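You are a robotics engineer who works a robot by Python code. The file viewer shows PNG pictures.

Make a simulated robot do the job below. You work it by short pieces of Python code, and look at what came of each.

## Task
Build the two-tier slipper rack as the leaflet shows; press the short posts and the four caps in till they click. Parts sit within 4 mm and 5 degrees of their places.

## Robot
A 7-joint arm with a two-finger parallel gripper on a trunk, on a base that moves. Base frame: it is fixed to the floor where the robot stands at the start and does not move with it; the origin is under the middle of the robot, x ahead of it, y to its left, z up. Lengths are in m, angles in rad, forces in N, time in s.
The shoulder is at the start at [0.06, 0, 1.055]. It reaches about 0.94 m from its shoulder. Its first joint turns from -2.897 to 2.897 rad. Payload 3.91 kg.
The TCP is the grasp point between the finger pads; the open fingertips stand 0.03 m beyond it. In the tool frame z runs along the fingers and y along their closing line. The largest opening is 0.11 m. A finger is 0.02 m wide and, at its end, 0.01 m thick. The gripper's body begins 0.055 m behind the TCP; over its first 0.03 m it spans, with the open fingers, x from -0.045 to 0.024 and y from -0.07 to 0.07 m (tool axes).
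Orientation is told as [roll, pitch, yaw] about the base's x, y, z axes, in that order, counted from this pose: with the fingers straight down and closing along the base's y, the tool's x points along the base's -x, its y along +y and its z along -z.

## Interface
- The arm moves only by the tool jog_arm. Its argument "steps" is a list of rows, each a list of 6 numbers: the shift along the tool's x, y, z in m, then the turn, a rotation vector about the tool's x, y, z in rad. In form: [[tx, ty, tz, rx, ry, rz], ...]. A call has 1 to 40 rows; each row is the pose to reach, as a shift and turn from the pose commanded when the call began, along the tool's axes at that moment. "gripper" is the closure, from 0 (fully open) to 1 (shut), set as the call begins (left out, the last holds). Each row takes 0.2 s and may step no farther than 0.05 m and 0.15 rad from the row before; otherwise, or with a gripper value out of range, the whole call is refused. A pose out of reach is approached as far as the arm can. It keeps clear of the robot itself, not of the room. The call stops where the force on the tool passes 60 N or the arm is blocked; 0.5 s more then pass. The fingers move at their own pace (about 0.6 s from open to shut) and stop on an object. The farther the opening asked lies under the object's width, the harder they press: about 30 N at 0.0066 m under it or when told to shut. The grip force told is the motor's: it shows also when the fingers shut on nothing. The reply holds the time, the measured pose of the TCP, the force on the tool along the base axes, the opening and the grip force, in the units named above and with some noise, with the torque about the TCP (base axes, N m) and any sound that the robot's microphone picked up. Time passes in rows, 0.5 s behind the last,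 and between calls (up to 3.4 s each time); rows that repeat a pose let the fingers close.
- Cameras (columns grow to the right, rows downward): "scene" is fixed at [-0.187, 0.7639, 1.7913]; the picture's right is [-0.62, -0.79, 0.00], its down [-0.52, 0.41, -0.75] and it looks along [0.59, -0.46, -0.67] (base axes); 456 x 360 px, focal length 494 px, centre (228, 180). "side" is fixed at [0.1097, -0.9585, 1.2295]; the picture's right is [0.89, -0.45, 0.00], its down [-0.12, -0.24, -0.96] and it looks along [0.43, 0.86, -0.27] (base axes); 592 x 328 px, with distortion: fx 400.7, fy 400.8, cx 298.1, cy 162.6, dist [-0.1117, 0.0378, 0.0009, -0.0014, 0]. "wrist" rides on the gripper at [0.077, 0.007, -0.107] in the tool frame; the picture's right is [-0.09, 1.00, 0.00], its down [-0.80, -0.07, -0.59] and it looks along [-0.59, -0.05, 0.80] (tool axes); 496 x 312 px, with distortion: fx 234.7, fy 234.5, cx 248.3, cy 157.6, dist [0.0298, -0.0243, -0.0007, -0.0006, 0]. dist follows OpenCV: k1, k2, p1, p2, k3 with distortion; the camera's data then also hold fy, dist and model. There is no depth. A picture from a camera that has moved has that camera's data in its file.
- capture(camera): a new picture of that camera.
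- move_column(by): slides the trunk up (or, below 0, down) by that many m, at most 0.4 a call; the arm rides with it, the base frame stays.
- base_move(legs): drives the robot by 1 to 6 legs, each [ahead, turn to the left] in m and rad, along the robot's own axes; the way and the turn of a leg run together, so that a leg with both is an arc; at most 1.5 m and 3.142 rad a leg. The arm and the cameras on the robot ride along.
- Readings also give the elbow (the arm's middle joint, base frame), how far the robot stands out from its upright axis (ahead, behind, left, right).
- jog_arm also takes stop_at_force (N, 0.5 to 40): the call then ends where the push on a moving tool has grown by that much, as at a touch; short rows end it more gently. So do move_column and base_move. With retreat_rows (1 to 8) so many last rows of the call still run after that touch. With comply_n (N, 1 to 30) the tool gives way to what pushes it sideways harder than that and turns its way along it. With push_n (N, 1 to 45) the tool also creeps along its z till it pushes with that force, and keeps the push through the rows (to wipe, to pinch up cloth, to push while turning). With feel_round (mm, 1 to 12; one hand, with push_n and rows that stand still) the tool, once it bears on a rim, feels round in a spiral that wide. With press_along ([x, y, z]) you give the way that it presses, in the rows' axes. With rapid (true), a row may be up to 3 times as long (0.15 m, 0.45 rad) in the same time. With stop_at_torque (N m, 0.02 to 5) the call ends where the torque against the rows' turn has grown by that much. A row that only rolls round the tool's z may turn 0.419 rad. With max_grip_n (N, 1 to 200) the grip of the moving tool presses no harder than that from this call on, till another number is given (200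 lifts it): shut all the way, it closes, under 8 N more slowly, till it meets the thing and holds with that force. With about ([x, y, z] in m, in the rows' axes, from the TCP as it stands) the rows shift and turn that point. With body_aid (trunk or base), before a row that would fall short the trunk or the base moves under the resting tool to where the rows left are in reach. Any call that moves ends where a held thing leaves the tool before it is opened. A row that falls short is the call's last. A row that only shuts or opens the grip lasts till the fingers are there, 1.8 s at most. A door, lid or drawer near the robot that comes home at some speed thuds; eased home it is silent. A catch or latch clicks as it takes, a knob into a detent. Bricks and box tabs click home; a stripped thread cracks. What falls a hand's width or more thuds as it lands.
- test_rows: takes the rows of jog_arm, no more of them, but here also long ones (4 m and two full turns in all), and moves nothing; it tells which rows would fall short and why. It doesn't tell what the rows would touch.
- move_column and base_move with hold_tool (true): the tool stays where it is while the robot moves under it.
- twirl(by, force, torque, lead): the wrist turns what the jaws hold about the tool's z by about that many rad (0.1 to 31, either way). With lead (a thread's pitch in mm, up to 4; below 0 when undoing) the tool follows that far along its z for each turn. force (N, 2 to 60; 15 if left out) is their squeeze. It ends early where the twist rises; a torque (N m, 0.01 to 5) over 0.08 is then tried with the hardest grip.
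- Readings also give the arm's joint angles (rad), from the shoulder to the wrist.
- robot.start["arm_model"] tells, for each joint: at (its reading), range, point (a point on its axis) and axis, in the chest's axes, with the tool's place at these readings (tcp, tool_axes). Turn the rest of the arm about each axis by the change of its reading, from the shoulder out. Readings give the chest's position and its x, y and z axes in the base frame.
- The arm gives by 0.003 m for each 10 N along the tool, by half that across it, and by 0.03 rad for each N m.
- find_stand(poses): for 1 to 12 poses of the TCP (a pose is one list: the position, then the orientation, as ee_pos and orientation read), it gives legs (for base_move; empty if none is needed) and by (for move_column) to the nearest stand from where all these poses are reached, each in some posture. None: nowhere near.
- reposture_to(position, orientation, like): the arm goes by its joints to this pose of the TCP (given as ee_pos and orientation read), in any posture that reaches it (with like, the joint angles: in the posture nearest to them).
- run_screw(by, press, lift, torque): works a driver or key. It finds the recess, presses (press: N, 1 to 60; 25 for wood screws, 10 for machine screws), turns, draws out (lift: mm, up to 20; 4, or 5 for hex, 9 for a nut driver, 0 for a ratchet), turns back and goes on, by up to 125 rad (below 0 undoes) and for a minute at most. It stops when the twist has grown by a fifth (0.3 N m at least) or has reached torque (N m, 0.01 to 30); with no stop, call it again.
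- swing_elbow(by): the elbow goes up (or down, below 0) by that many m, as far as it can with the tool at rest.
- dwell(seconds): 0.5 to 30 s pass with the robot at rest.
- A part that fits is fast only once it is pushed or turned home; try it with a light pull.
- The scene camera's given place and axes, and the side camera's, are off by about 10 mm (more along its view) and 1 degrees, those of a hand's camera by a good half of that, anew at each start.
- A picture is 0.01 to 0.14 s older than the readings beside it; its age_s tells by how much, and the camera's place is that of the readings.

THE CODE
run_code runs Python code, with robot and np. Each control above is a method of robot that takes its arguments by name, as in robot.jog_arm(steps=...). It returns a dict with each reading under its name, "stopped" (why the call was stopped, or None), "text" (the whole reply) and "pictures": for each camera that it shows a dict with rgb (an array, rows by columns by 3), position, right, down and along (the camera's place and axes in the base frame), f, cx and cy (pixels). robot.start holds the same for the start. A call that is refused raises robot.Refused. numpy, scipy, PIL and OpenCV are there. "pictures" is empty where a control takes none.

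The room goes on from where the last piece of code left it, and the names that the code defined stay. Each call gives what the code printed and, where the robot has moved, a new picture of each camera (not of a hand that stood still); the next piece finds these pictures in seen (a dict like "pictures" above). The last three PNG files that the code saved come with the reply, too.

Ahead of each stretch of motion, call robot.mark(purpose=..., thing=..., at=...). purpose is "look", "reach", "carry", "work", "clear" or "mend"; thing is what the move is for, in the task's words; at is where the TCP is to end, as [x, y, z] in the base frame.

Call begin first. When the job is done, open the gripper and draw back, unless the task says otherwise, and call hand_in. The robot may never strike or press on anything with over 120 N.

Request:
begin()

```text
The code runs in /workdir/runs/start0.
time_s: 0.0
ee_pos: [0.3969, -0.253, 1.0344]
orientation: [0.002, -0.001, 0.0]
wrist_force: [-0.1, -0.4, 1.0]
wrist_torque: [0.04, 0.03, 0.04]
width: 0.11
grip_force: 0.0
joint angles: [0.555, 0.215, -0.098, 1.995, 0.026, 0.934, -0.668]
elbow: [0.1592, -0.0623, 1.4182]
trunk travel left (down, up): [-0.5, 0.11]
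robot x, y, heading: [-0.0018, -0.0039, -0.006]
stands out: [0.456, 0.25, 0.258, 0.322]
chest position: [0.0003, 0.0002, 1.0549]
chest axes: [[1.0, 0.0, 0.0], [0.0, 1.0, 0.0], [0.0, 0.0, 1.0]]
at 0 s; pictures: scene, wrist, side
```

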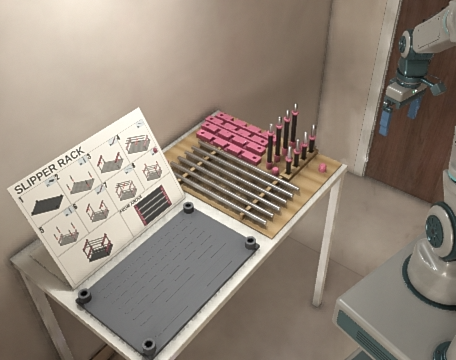

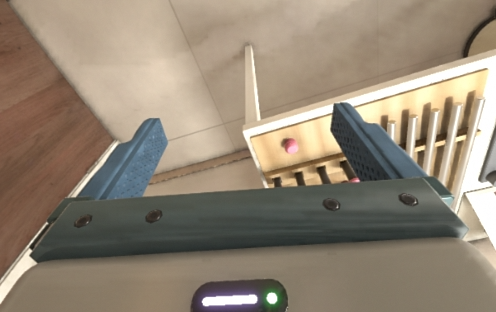

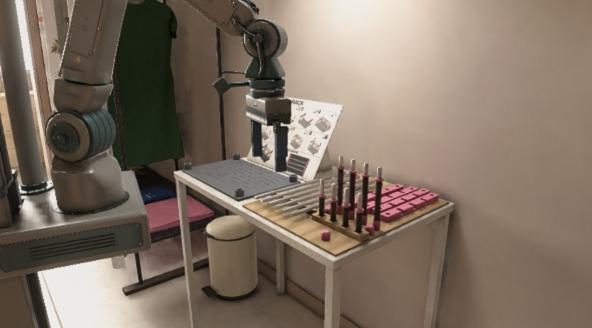

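```python
import cv2, json
from PIL import Image
print(robot.start.keys())
print(robot.start['arm_model'])
P=robot.start['pictures']
for k,v in P.items():
    print(k,{a:b for a,b in v.items() if a!='rgb'})
def up(img,box,s,name):
    x0,y0,x1,y1=box
    c=img[y0:y1,x0:x1]
    c=cv2.resize(c,None,fx=s,fy=s,interpolation=cv2.INTER_CUBIC)
    Image.fromarray(c).save(name)
up(P['scene']['rgb'],(0,100,195,295),6,'a.png')
up(P['scene']['rgb'],(160,95,350,245),6,'b.png')
up(P['side']['rgb'],(170,90,460,270),5,'c.png')
```

```text
dict_keys(['stopped', 'text', 'time_s', 'ee_pos', 'orientation', 'wrist_force', 'wrist_torque', 'width', 'grip_force', 'joint angles', 'elbow', 'trunk travel left (down, up)', 'robot x, y, heading', 'stands out', 'chest position', 'chest axes', 'pictures', 'arm_model'])
{'at': [0.55589, 0.2145, -0.09844, 1.99509, 0.02601, 0.93323, -0.66759], 'range': [[-2.86234, 2.86234], [-1.46608, 2.05949], [-2.56563, 2.56563], [0.03491, 2.56563], [-2.86234, 2.86234], [-2.00713, 2.00713], [-3.00197, 3.00197]], 'point': [[0.06, 0.0, -0.1599], [0.06, 0.0, 0.0001], [0.0806, -0.0128, 0.1115], [0.1579, -0.0652, 0.3634], [0.2469, -0.1341, 0.3271], [0.3971, -0.2525, 0.1854], [0.3971, -0.2525, 0.1154]], 'axis': [[0.0, 0.0, -1.0], [0.5277, 0.8494, 0.0], [0.1808, -0.1123, 0.9771], [0.6067, 0.7947, -0.0209], [0.6311, -0.4974, -0.5952], [0.619, 0.7854, 0.0], [0.0, 0.0, -1.0]], 'slides': [False, False, False, False, False, False, False], 'tcp': [0.3971, -0.2525, -0.0196], 'tool_axes': [[-1.0, -0.0002, 0.0], [-0.0002, 1.0, 0.0], [0.0, 0.0, -1.0]]}
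scene {'position': array([-0.187 ,  0.7639,  1.7913]), 'right': array([-0.6178, -0.7863,  0.    ]), 'down': array([-0.524 ,  0.4117, -0.7456]), 'along': array([ 0.5862, -0.4606, -0.6664]), 'f': 494.5, 'cx': 228.0, 'cy': 180.0, 'age_s': 0.045}
wrist {'position': array([ 0.3192, -0.2451,  1.1415]), 'right': array([8.750e-02, 9.961e-01, 3.000e-04]), 'down': array([ 0.8012, -0.0706,  0.5941]), 'along': array([ 0.5919, -0.0518, -0.8043]), 'f': 234.7, 'cx': 248.3, 'cy': 157.6, 'fy': 234.5, 'dist': array([ 0.0298, -0.0243, -0.0007, -0.0006,  0.    ]), 'model': 'radial', 'age_s': 0.032}
side {'position': array([ 0.1097, -0.9585,  1.2295]), 'right': array([ 0.8946, -0.4469,  0.    ]), 'down': array([-0.1208, -0.2419, -0.9627]), 'along': array([ 0.4302,  0.8613, -0.2704]), 'f': 400.7, 'cx': 298.1, 'cy': 162.6, 'fy': 400.8, 'dist': array([-0.1117,  0.0378,  0.0009, -0.0014,  0.    ]), 'model': 'radial', 'age_s': 0.036}
at 0 s; pictures: a.png, b.png, c.png
```

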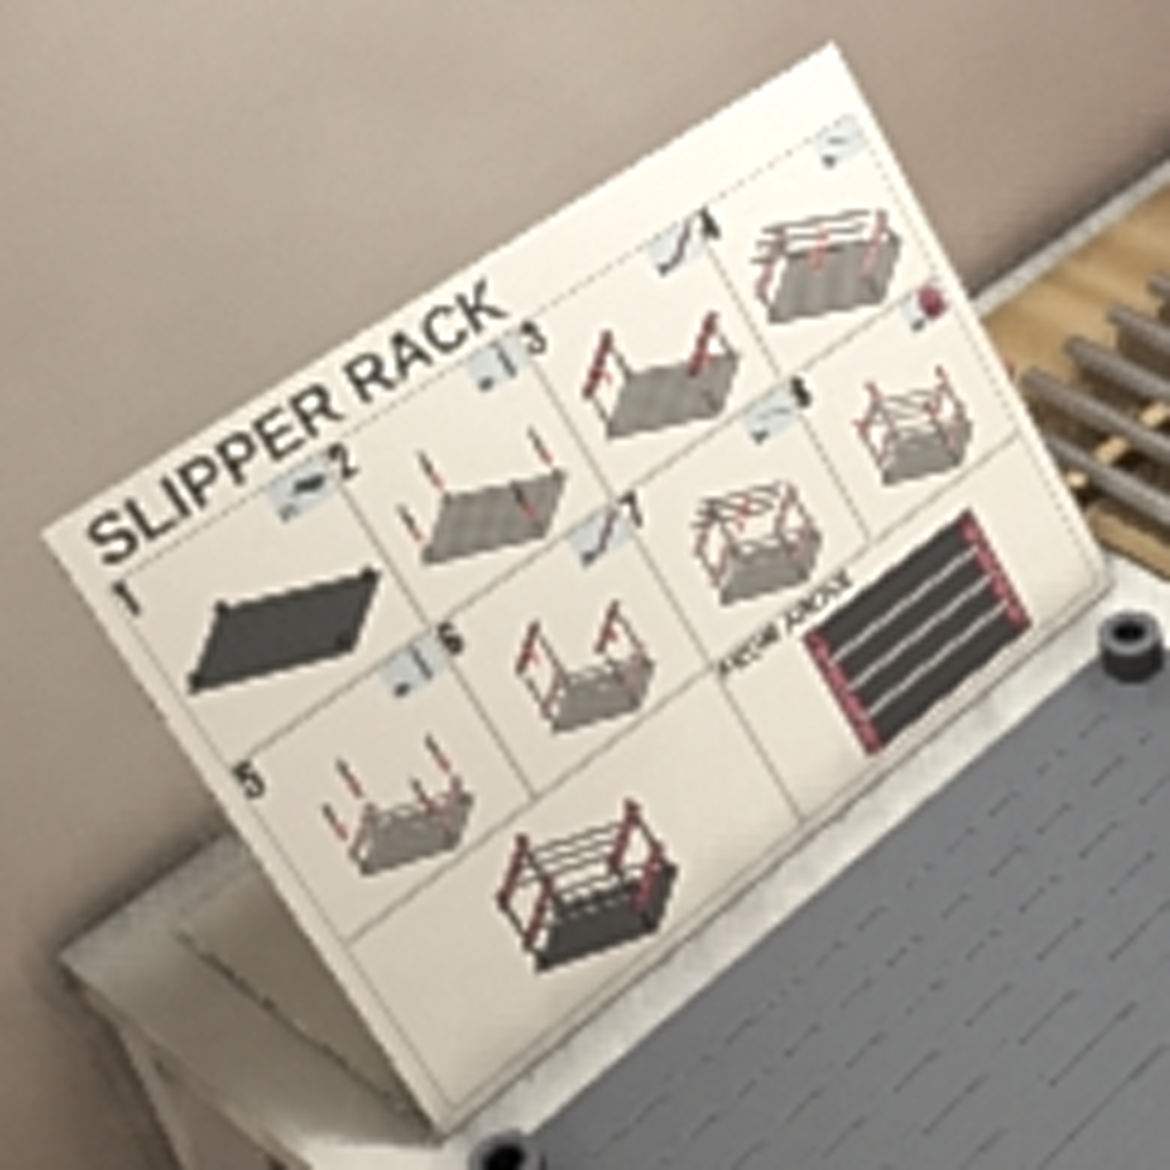

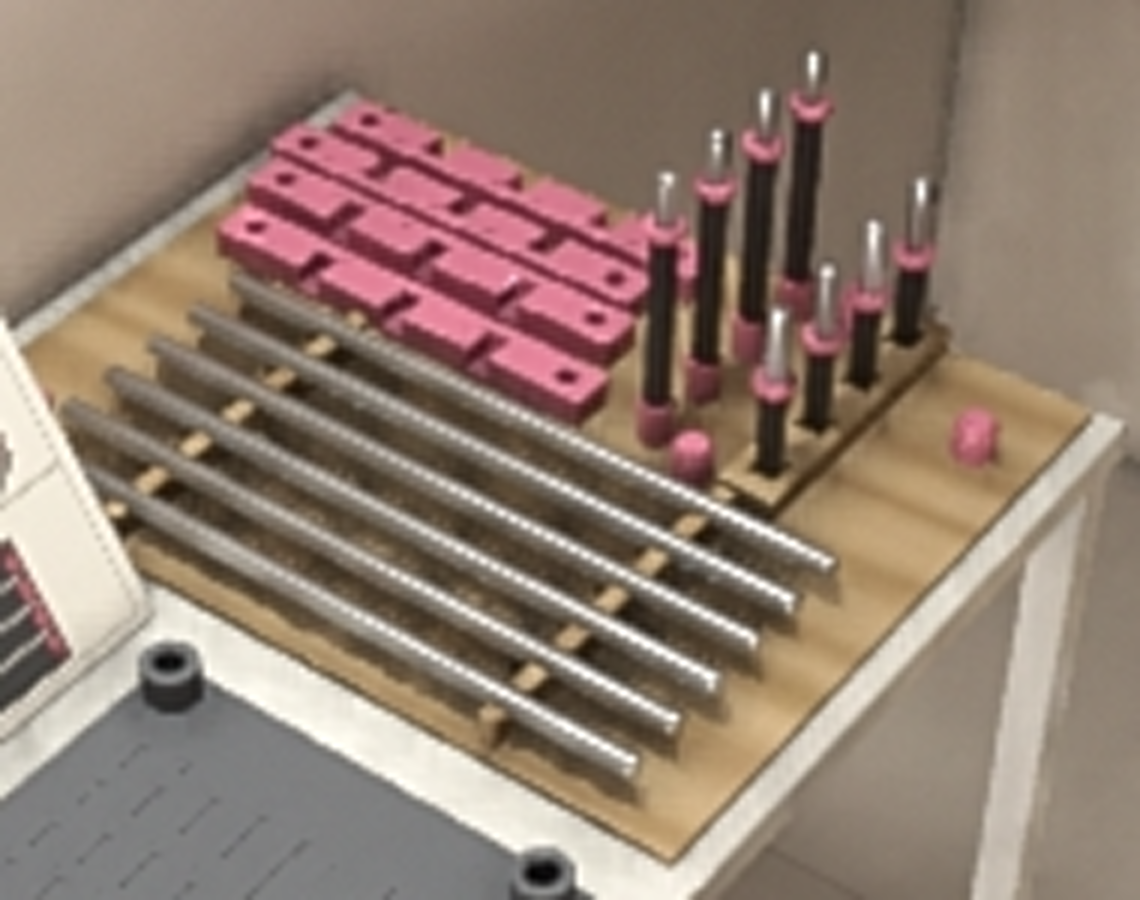

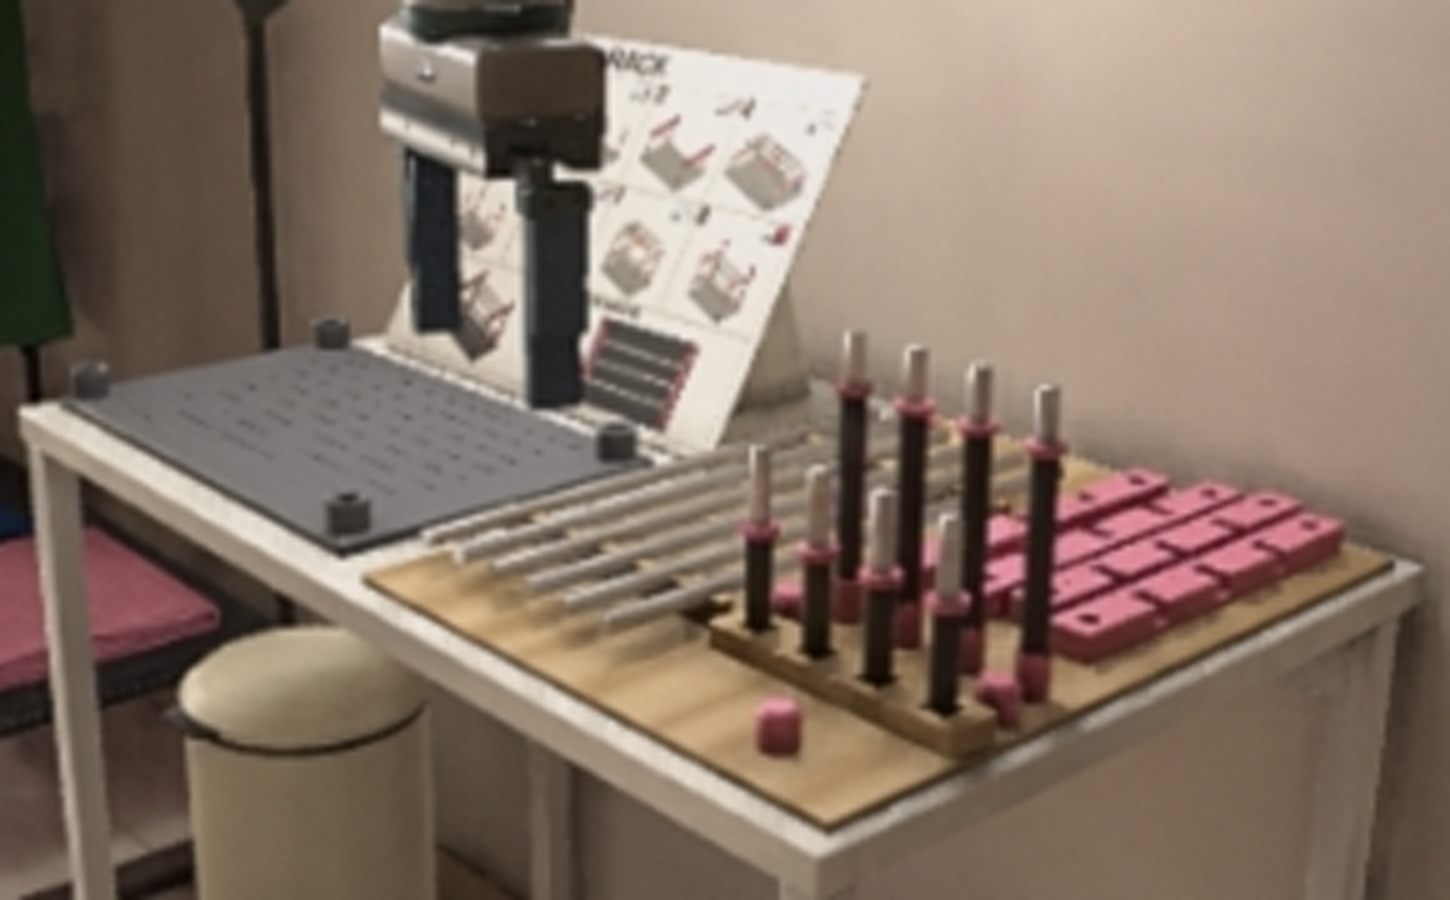

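```python
def avg(cam,n=12):
    ims=[]
    for i in range(n):
        r=robot.capture(camera=cam)
        p=r['pictures'][cam]
        ims.append(p['rgb'].astype(np.float32))
    p=dict(p); p['rgb']=np.clip(np.mean(ims,0),0,255).astype(np.uint8)
    return p,r
S0,r=avg('scene'); D0,r=avg('side'); W0,r=avg('wrist')
print(r['text'])
def up(img,box,s,name,grid=0):
    x0,y0,x1,y1=box
    c=img[y0:y1,x0:x1]
    c=cv2.resize(c,None,fx=s,fy=s,interpolation=cv2.INTER_LANCZOS4)
    if grid:
        c=c.copy()
        for x in range((x0//grid+1)*grid,x1,grid):
            X=int((x-x0+0.5)*s); cv2.line(c,(X,0),(X,8),(0,255,255),1); cv2.putText(c,str(x),(X-12,20),0,0.4,(0,255,255),1)
        for y in range((y0//grid+1)*grid,y1,grid):
            Y=int((y-y0+0.5)*s); cv2.line(c,(0,Y),(8,Y),(0,255,255),1); cv2.putText(c,str(y),(10,Y+4),0,0.4,(0,255,255),1)
    Image.fromarray(c).save(name)
# rectify leaflet
src=np.float32([[7,189],[138.5,106.5],[185.5,197],[73,289.5]])
dst=np.float32([[0,0],[1400,0],[1400,1000],[0,1000]])
H=cv2.getPerspectiveTransform(src,dst)
Image.fromarray(cv2.warpPerspective(S0['rgb'],H,(1400,1000),flags=cv2.INTER_LANCZOS4)).save('a.png')
up(S0['rgb'],(60,190,280,360),6,'b.png',10)
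up(W0['rgb'],(230,40,496,220),5,'c.png',10)
```

```text
taken
at 0 s; pictures: a.png, b.png, c.png
```

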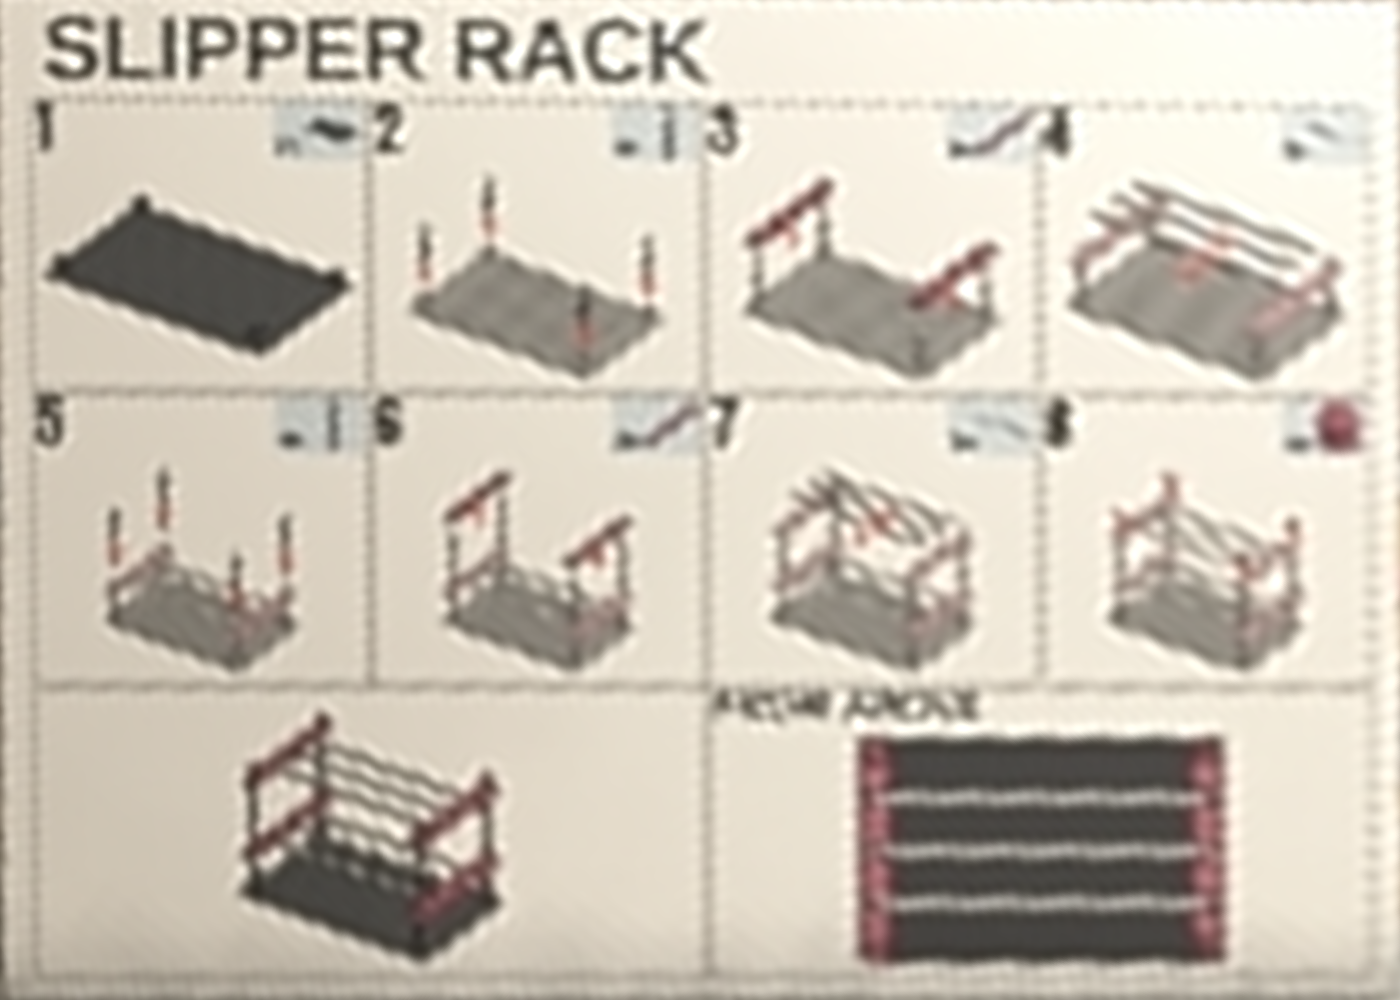

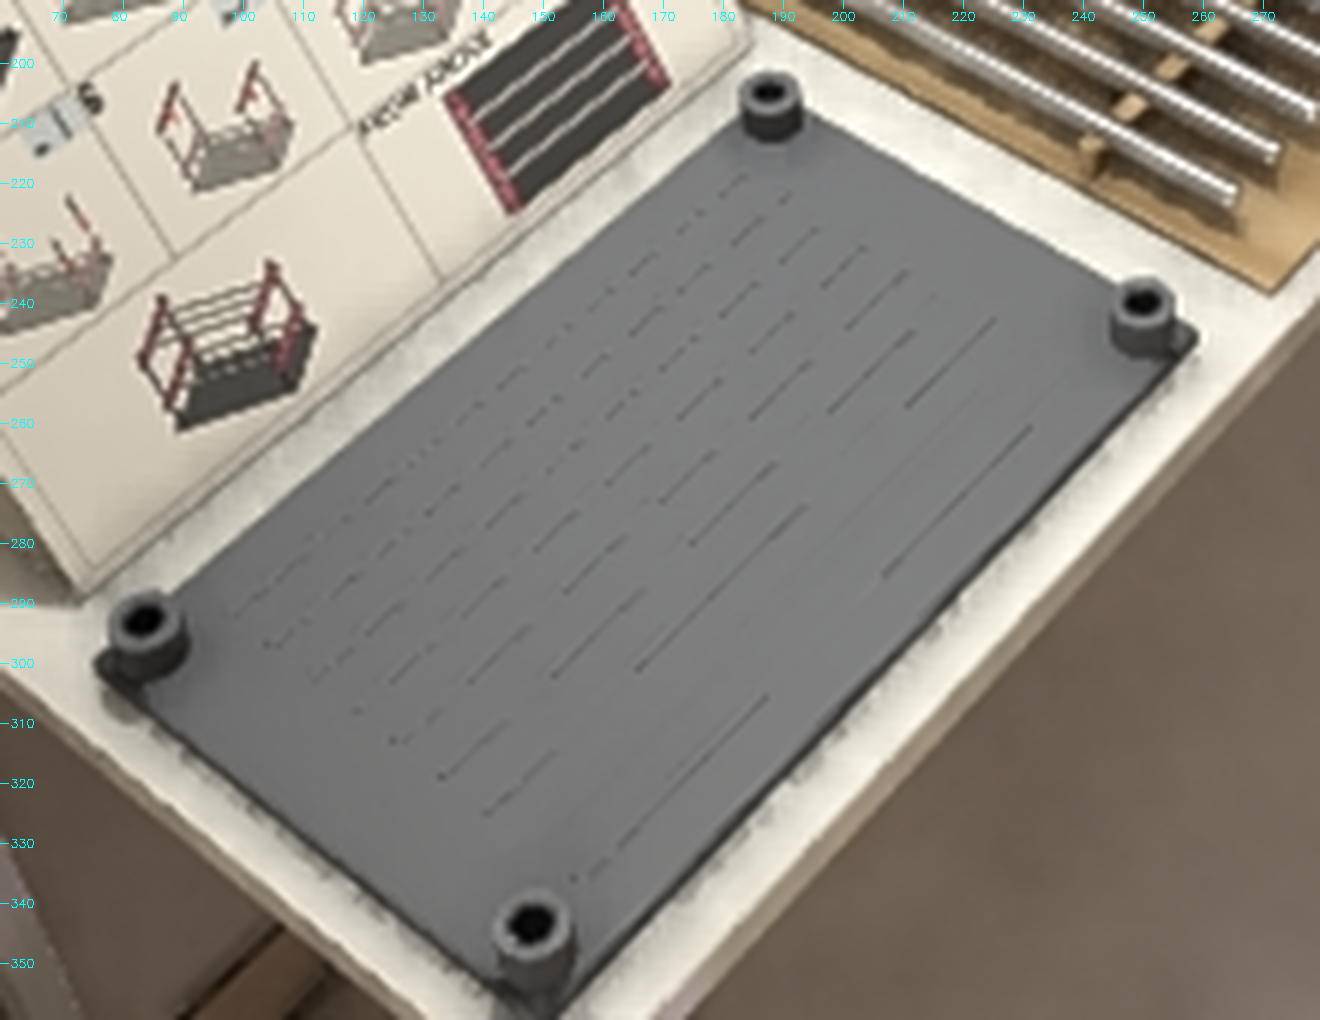

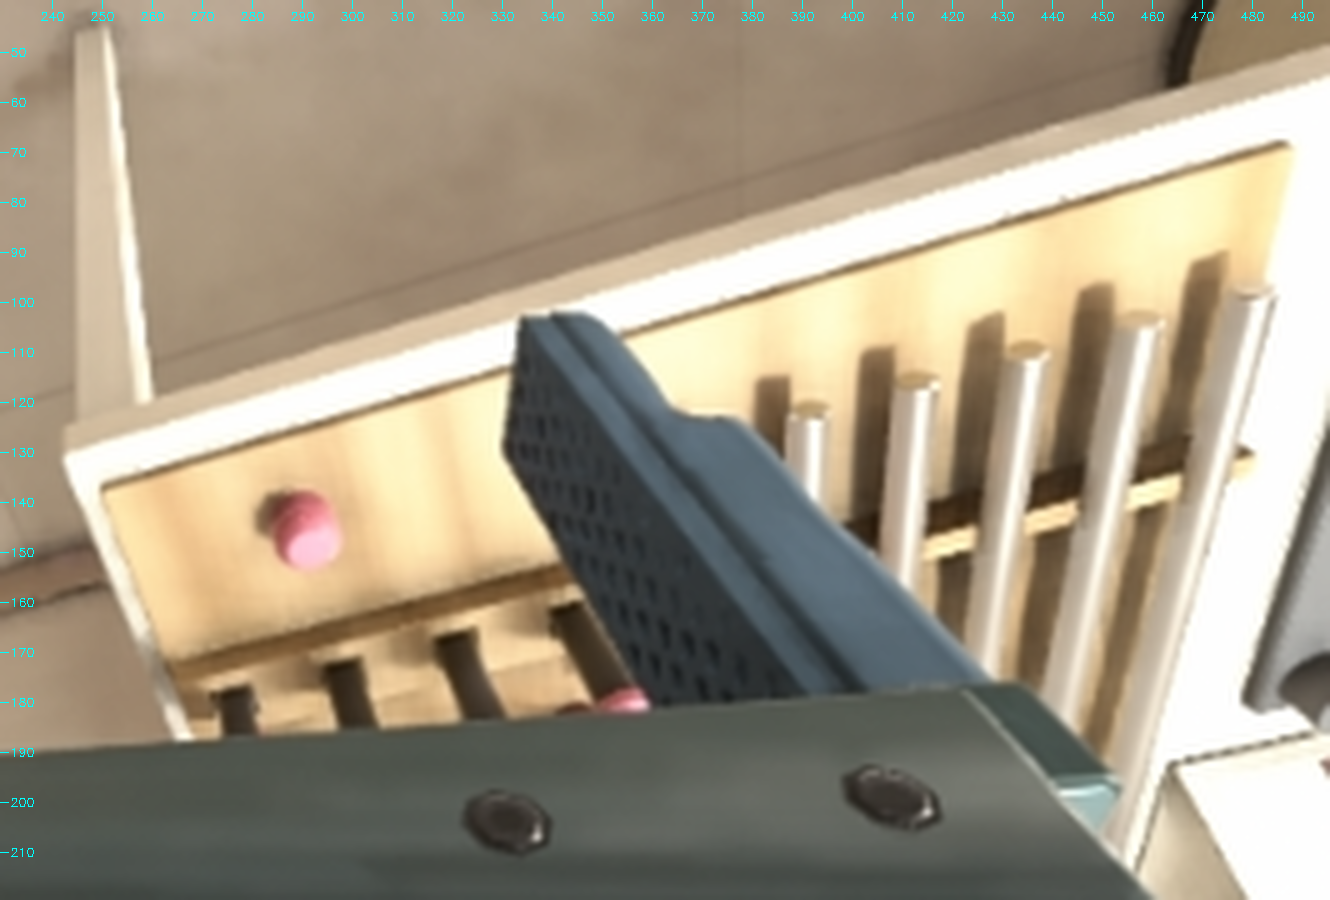

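```python
up(S0['rgb'],(250,95,350,195),12,'a.png',10)
up(D0['rgb'],(300,145,410,260),11,'b.png',10)
up(D0['rgb'],(170,140,310,230),10,'c.png',10)
```

```text
at 0 s; pictures: a.png, b.png, c.png
```

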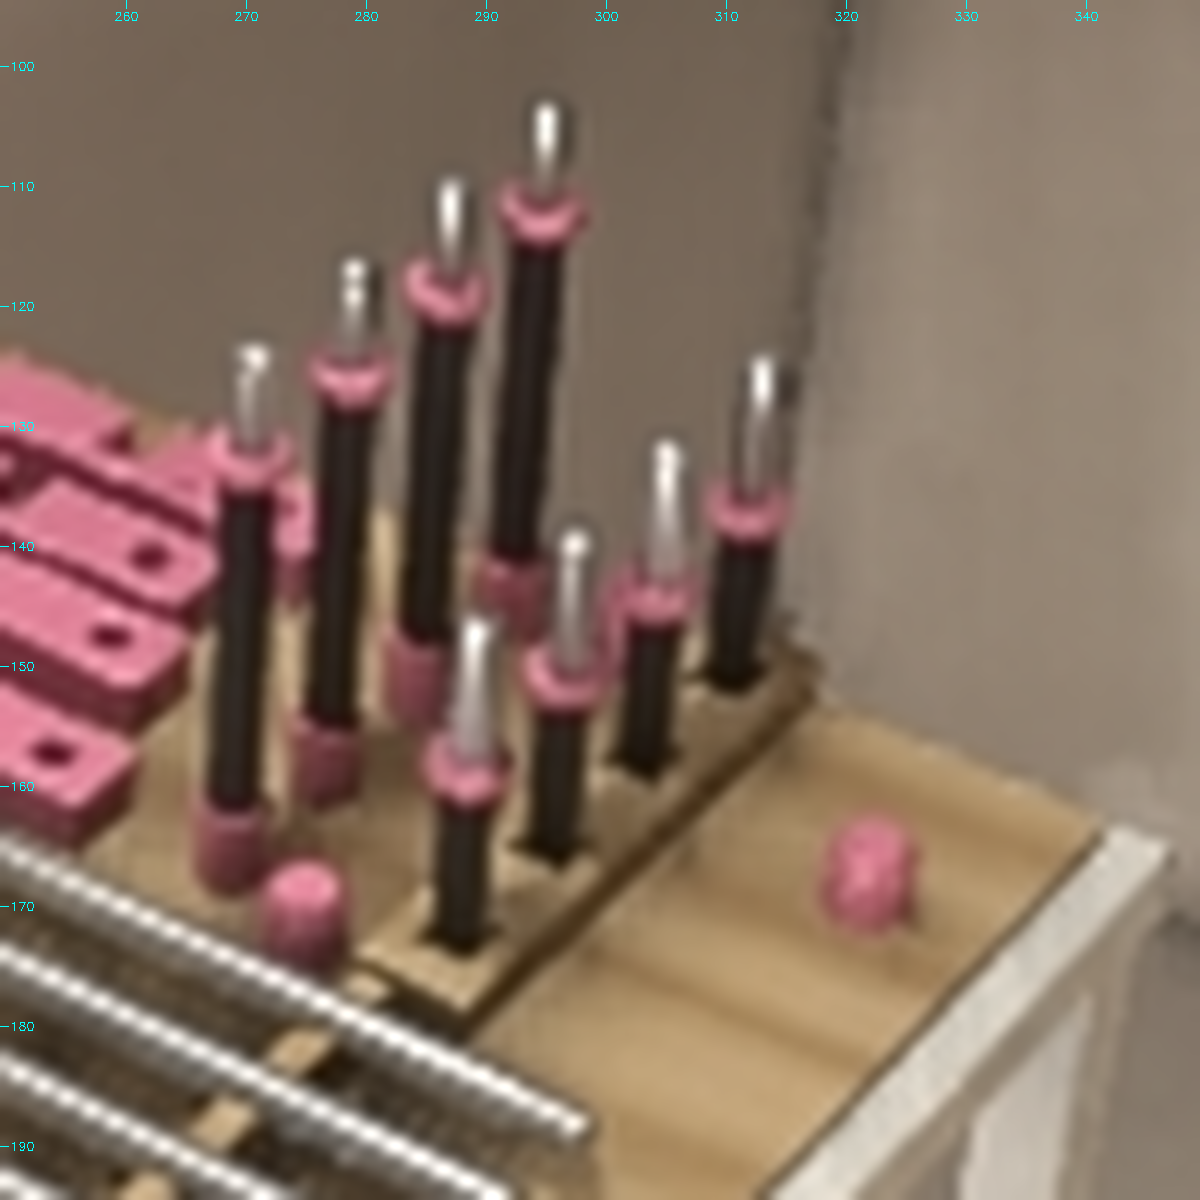

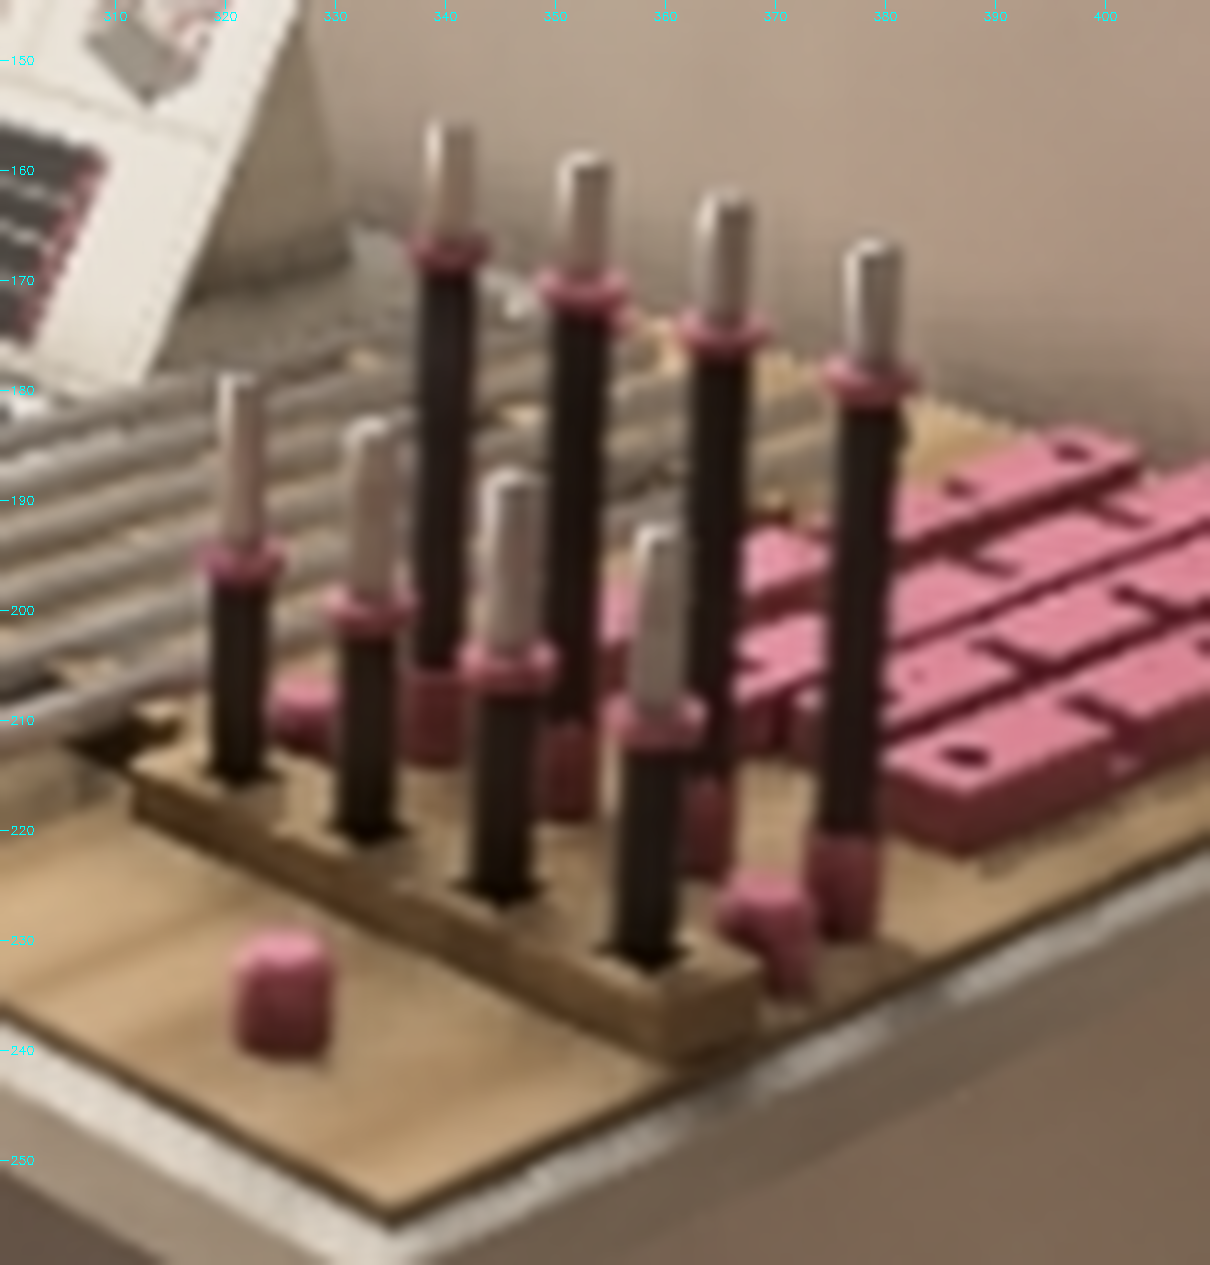

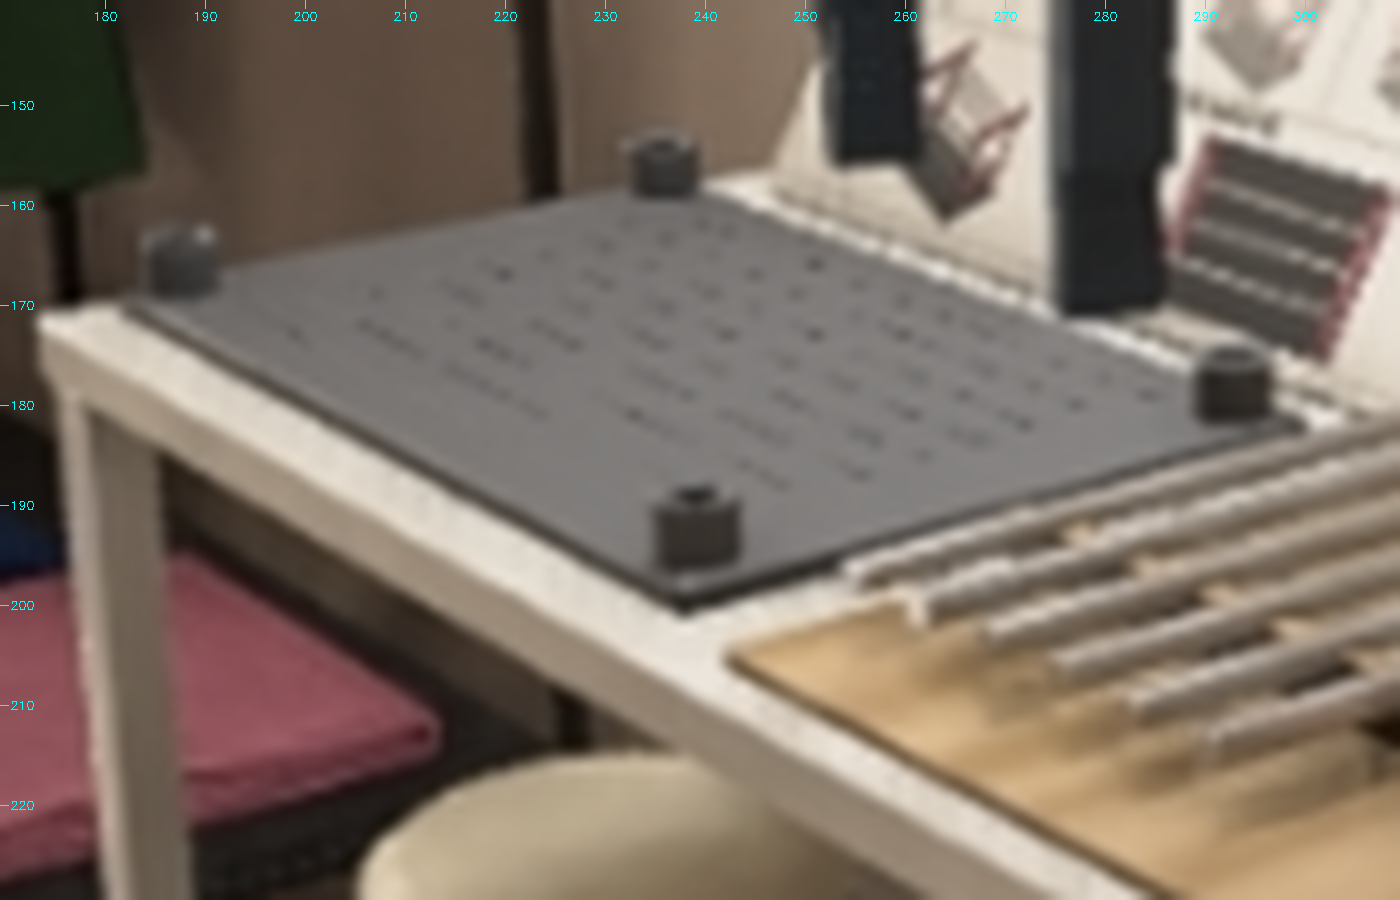

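```python
from scipy.spatial.transform import Rotation as Rot
from scipy.optimize import least_squares
np.set_printoptions(precision=4,suppress=True,linewidth=150)
def K_of(c): return np.array([[c['f'],0,c['cx']],[0,c.get('fy',c['f']),c['cy']],[0,0,1.]])
def Rc(c):
    M=np.array([c['right'],c['down'],c['along']]).T
    u,s,vt=np.linalg.svd(M); return u@vt
def dist_of(c): return np.array(c.get('dist',np.zeros(5)),float)
def ray(c,uv):
    p=cv2.undistortPoints(np.array([[uv]],float),K_of(c),dist_of(c))[0,0]
    d=Rc(c)@np.array([p[0],p[1],1]); return np.array(c['position']),d/np.linalg.norm(d)
def proj(c,X):
    X=np.atleast_2d(X); Y=(X-np.array(c['position']))@Rc(c)
    x=Y[:,0]/Y[:,2]; y=Y[:,1]/Y[:,2]; k1,k2,p1,p2,k3=dist_of(c); r2=x*x+y*y
    f=1+k1*r2+k2*r2*r2+k3*r2**3
    xd=x*f+2*p1*x*y+p2*(r2+2*x*x); yd=y*f+p1*(r2+2*y*y)+2*p2*x*y
    return np.stack([c['f']*xd+c['cx'],c.get('fy',c['f'])*yd+c['cy']],1)
def onz(c,uv,z):
    o,d=ray(c,uv); return o+d*(z-o[2])/d[2]
def tri(obs):
    A=np.zeros((3,3));b=np.zeros(3)
    for c,uv in obs:
        o,d=ray(c,uv); M=np.eye(3)-np.outer(d,d); A+=M;b+=M@o
    X=np.linalg.solve(A,b)
    return X,[proj(c,X)[0]-np.array(uv) for c,uv in obs]
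def px(x0,y0,s): return lambda X,Y:(x0+X/s-0.5,y0+Y/s-0.5)
a=px(250,95,12);b=px(300,145,11);a2=px(60,190,6);c2=px(170,140,10);w=px(230,40,5)
M={'L1t':(a(253,350),b(450,125)),'L2t':(a(354,263),b(585,158)),'L3t':(a(451,184),b(727,197)),'L4t':(a(546,107),b(873,247)),
'L1c':(a(248,452),b(448,245)),'L2c':(a(351,372),b(583,287)),'L3c':(a(446,288),b(724,330)),'L4c':(a(542,210),b(870,379)),
'S1t':(a(476,623),b(240,378)),'S2t':(a(574,537),b(370,424)),'S3t':(a(667,446),b(511,475)),'S4t':(a(763,362),b(659,531)),
'S1c':(a(467,768),b(241,558)),'S2c':(a(565,677),b(368,603)),'S3c':(a(655,597),b(507,660)),'S4c':(a(747,508),b(655,716)),
'capA':(a(870,850),b(284,945)),
'FR':(a2(770,94),c2(1233,355)),'NR':(a2(1142,301),c2(697,495)),'FL':(a2(144,620),c2(663,143)),'NL':(a2(533,924),c2(180,237)),
'matNR':(a(1106,826),b(392,1215)),'matNL':(a2(1270,290),c2(727,655))}
T0={}
for k,(p,q) in M.items():
    X,e=tri([(S0,p),(D0,q)]); T0[k]=X; print(k,X,np.round(e[0],1),np.round(e[1],1))
print(proj(W0,T0['capA']),w(308,545), proj(W0,T0['matNR']),w(103,487),proj(W0,T0['matNL']),w(1290,145))
for p,q in [('FR','NR'),('FL','NL'),('FR','FL'),('NR','NL')]: print(p,q,np.linalg.norm(T0[p]-T0[q]))
```

```text
L1t [ 0.6769 -0.0723  0.9506] [-0.4 -1.6] [-1.1  1.4]
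L2t [ 0.6877 -0.1158  0.9516] [-0.4 -1.5] [-1.1  1.4]
L3t [ 0.6983 -0.1589  0.9516] [-0.3 -1.4] [-1.1  1.4]
L4t [ 0.7082 -0.2023  0.9506] [-0.2 -1. ] [-0.8  1. ]
L1c [ 0.6769 -0.0728  0.9198] [-0.5 -1.7] [-1.2  1.5]
L2c [ 0.6871 -0.1168  0.9192] [-0.5 -1.7] [-1.3  1.6]
L3c [ 0.698  -0.1602  0.9196] [-0.4 -1.5] [-1.1  1.4]
L4c [ 0.7077 -0.2038  0.9194] [-0.3 -1.2] [-1.   1.3]
S1t [ 0.6091 -0.0882  0.8999] [-0.5 -1.6] [-1.2  1.4]
S2t [ 0.6192 -0.1314  0.8999] [-0.5 -1.5] [-1.2  1.4]
S3t [ 0.6303 -0.1754  0.9002] [-0.4 -1.1] [-1.   1.1]
S4t [ 0.6401 -0.2201  0.9003] [-0.3 -0.9] [-0.8  0.9]
S1c [ 0.6088 -0.0896  0.8542] [-0.6 -1.7] [-1.4  1.5]
S2c [ 0.6185 -0.1328  0.8558] [-0.6 -1.7] [-1.4  1.5]
S3c [ 0.6294 -0.1757  0.8546] [-0.6 -1.7] [-1.5  1.6]
S4c [ 0.6398 -0.2201  0.8557] [-0.5 -1.4] [-1.3  1.5]
capA [ 0.5615 -0.1927  0.8053] [-0.8 -1.7] [-1.7  1.7]
FR [0.6776 0.2342 0.8069] [-1.2 -3.1] [-1.9  2. ]
NR [0.4668 0.1813 0.8076] [-1.3 -2.5] [-1.9  1.6]
FL [0.589  0.6007 0.8075] [-1.9 -4.5] [-2.1  1.9]
NL [0.3776 0.5494 0.8081] [-2.4 -4.5] [-2.4  1.6]
matNR [ 0.5445 -0.27    0.7821] [-0.5 -1.1] [-1.2  1.2]
matNL [0.4533 0.1156 0.7802] [-1.3 -2.3] [-1.9  1.5]
[[290.1893 152.2671]] (291.1, 148.5) [[245.4444 140.2851]] (250.1, 136.9) [[495.5676  68.9683]] (487.5, 68.5)
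FR NR 0.2173850830370964
FL NL 0.2175475332955966
FR FL 0.377099893034735
NR NL 0.3787161425399084
at 0 s; pictures: none, as the robot has not moved
```

```python
th=np.radians(13.8); U=np.array([np.cos(th),np.sin(th),0]); V=np.array([-np.sin(th),np.cos(th),0]); Z=np.array([0,0,1.])
def uvz(X): return np.array([X@U,X@V,X[2]])
def xyz(u,v,z): return u*U+v*V+z*Z
for k in T0: print(k,uvz(T0[k]))
X,e=tri([(S0,(335,298)),(D0,(133,171))]);print('chest FL',X,e)
print('chest FR',onz(D0,(148,217),X[2]))
print('bin',uvz(tri([(D0,(210,228)),(W0,(466,45))])[0]))
print('table corners',uvz(onz(S0,(347,166),0.775)),uvz(onz(D0,(174,171),0.78)),uvz(onz(D0,(454,204),0.78)))
up(S0['rgb'],(160,100,290,230),9,'a.png',10)
up(D0['rgb'],(340,170,460,240),11,'b.png',10)
up(D0['rgb'],(0,0,300,328),3,'c.png',20)
```

```text
L1t [ 0.6401 -0.2317  0.9506]
L2t [ 0.6402 -0.2765  0.9516]
L3t [ 0.6402 -0.3209  0.9516]
L4t [ 0.6395 -0.3654  0.9506]
L1c [ 0.64   -0.2321  0.9198]
L2c [ 0.6394 -0.2774  0.9192]
L3c [ 0.6397 -0.3221  0.9196]
L4c [ 0.6386 -0.3668  0.9194]
S1t [ 0.5704 -0.2309  0.8999]
S2t [ 0.57   -0.2753  0.8999]
S3t [ 0.5703 -0.3207  0.9002]
S4t [ 0.5691 -0.3664  0.9003]
S1c [ 0.5699 -0.2322  0.8542]
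S2c [ 0.569  -0.2765  0.8558]
S3c [ 0.5693 -0.3208  0.8546]
S4c [ 0.5688 -0.3664  0.8557]
capA [ 0.4993 -0.3211  0.8053]
FR [0.7139 0.0658 0.8069]
NR [0.4965 0.0648 0.8076]
FL [0.7153 0.4429 0.8075]
NL [0.4978 0.4435 0.8081]
matNR [ 0.4643 -0.392   0.7821]
matNL [0.4678 0.0042 0.7802]
chest FL [0.1633 0.2032 0.9038] [array([-1.7882, -2.0861]), array([-1.851 ,  0.8988])]
chest FR [ 0.1689 -0.1521  0.9038]
bin [ 0.398  -0.0074  0.7438]
table corners [ 0.4441 -0.3953  0.775 ] [0.4675 0.4839 0.78  ] [ 0.9753 -0.4062  0.78  ]
at 0 s; pictures: a.png, b.png, c.png
```

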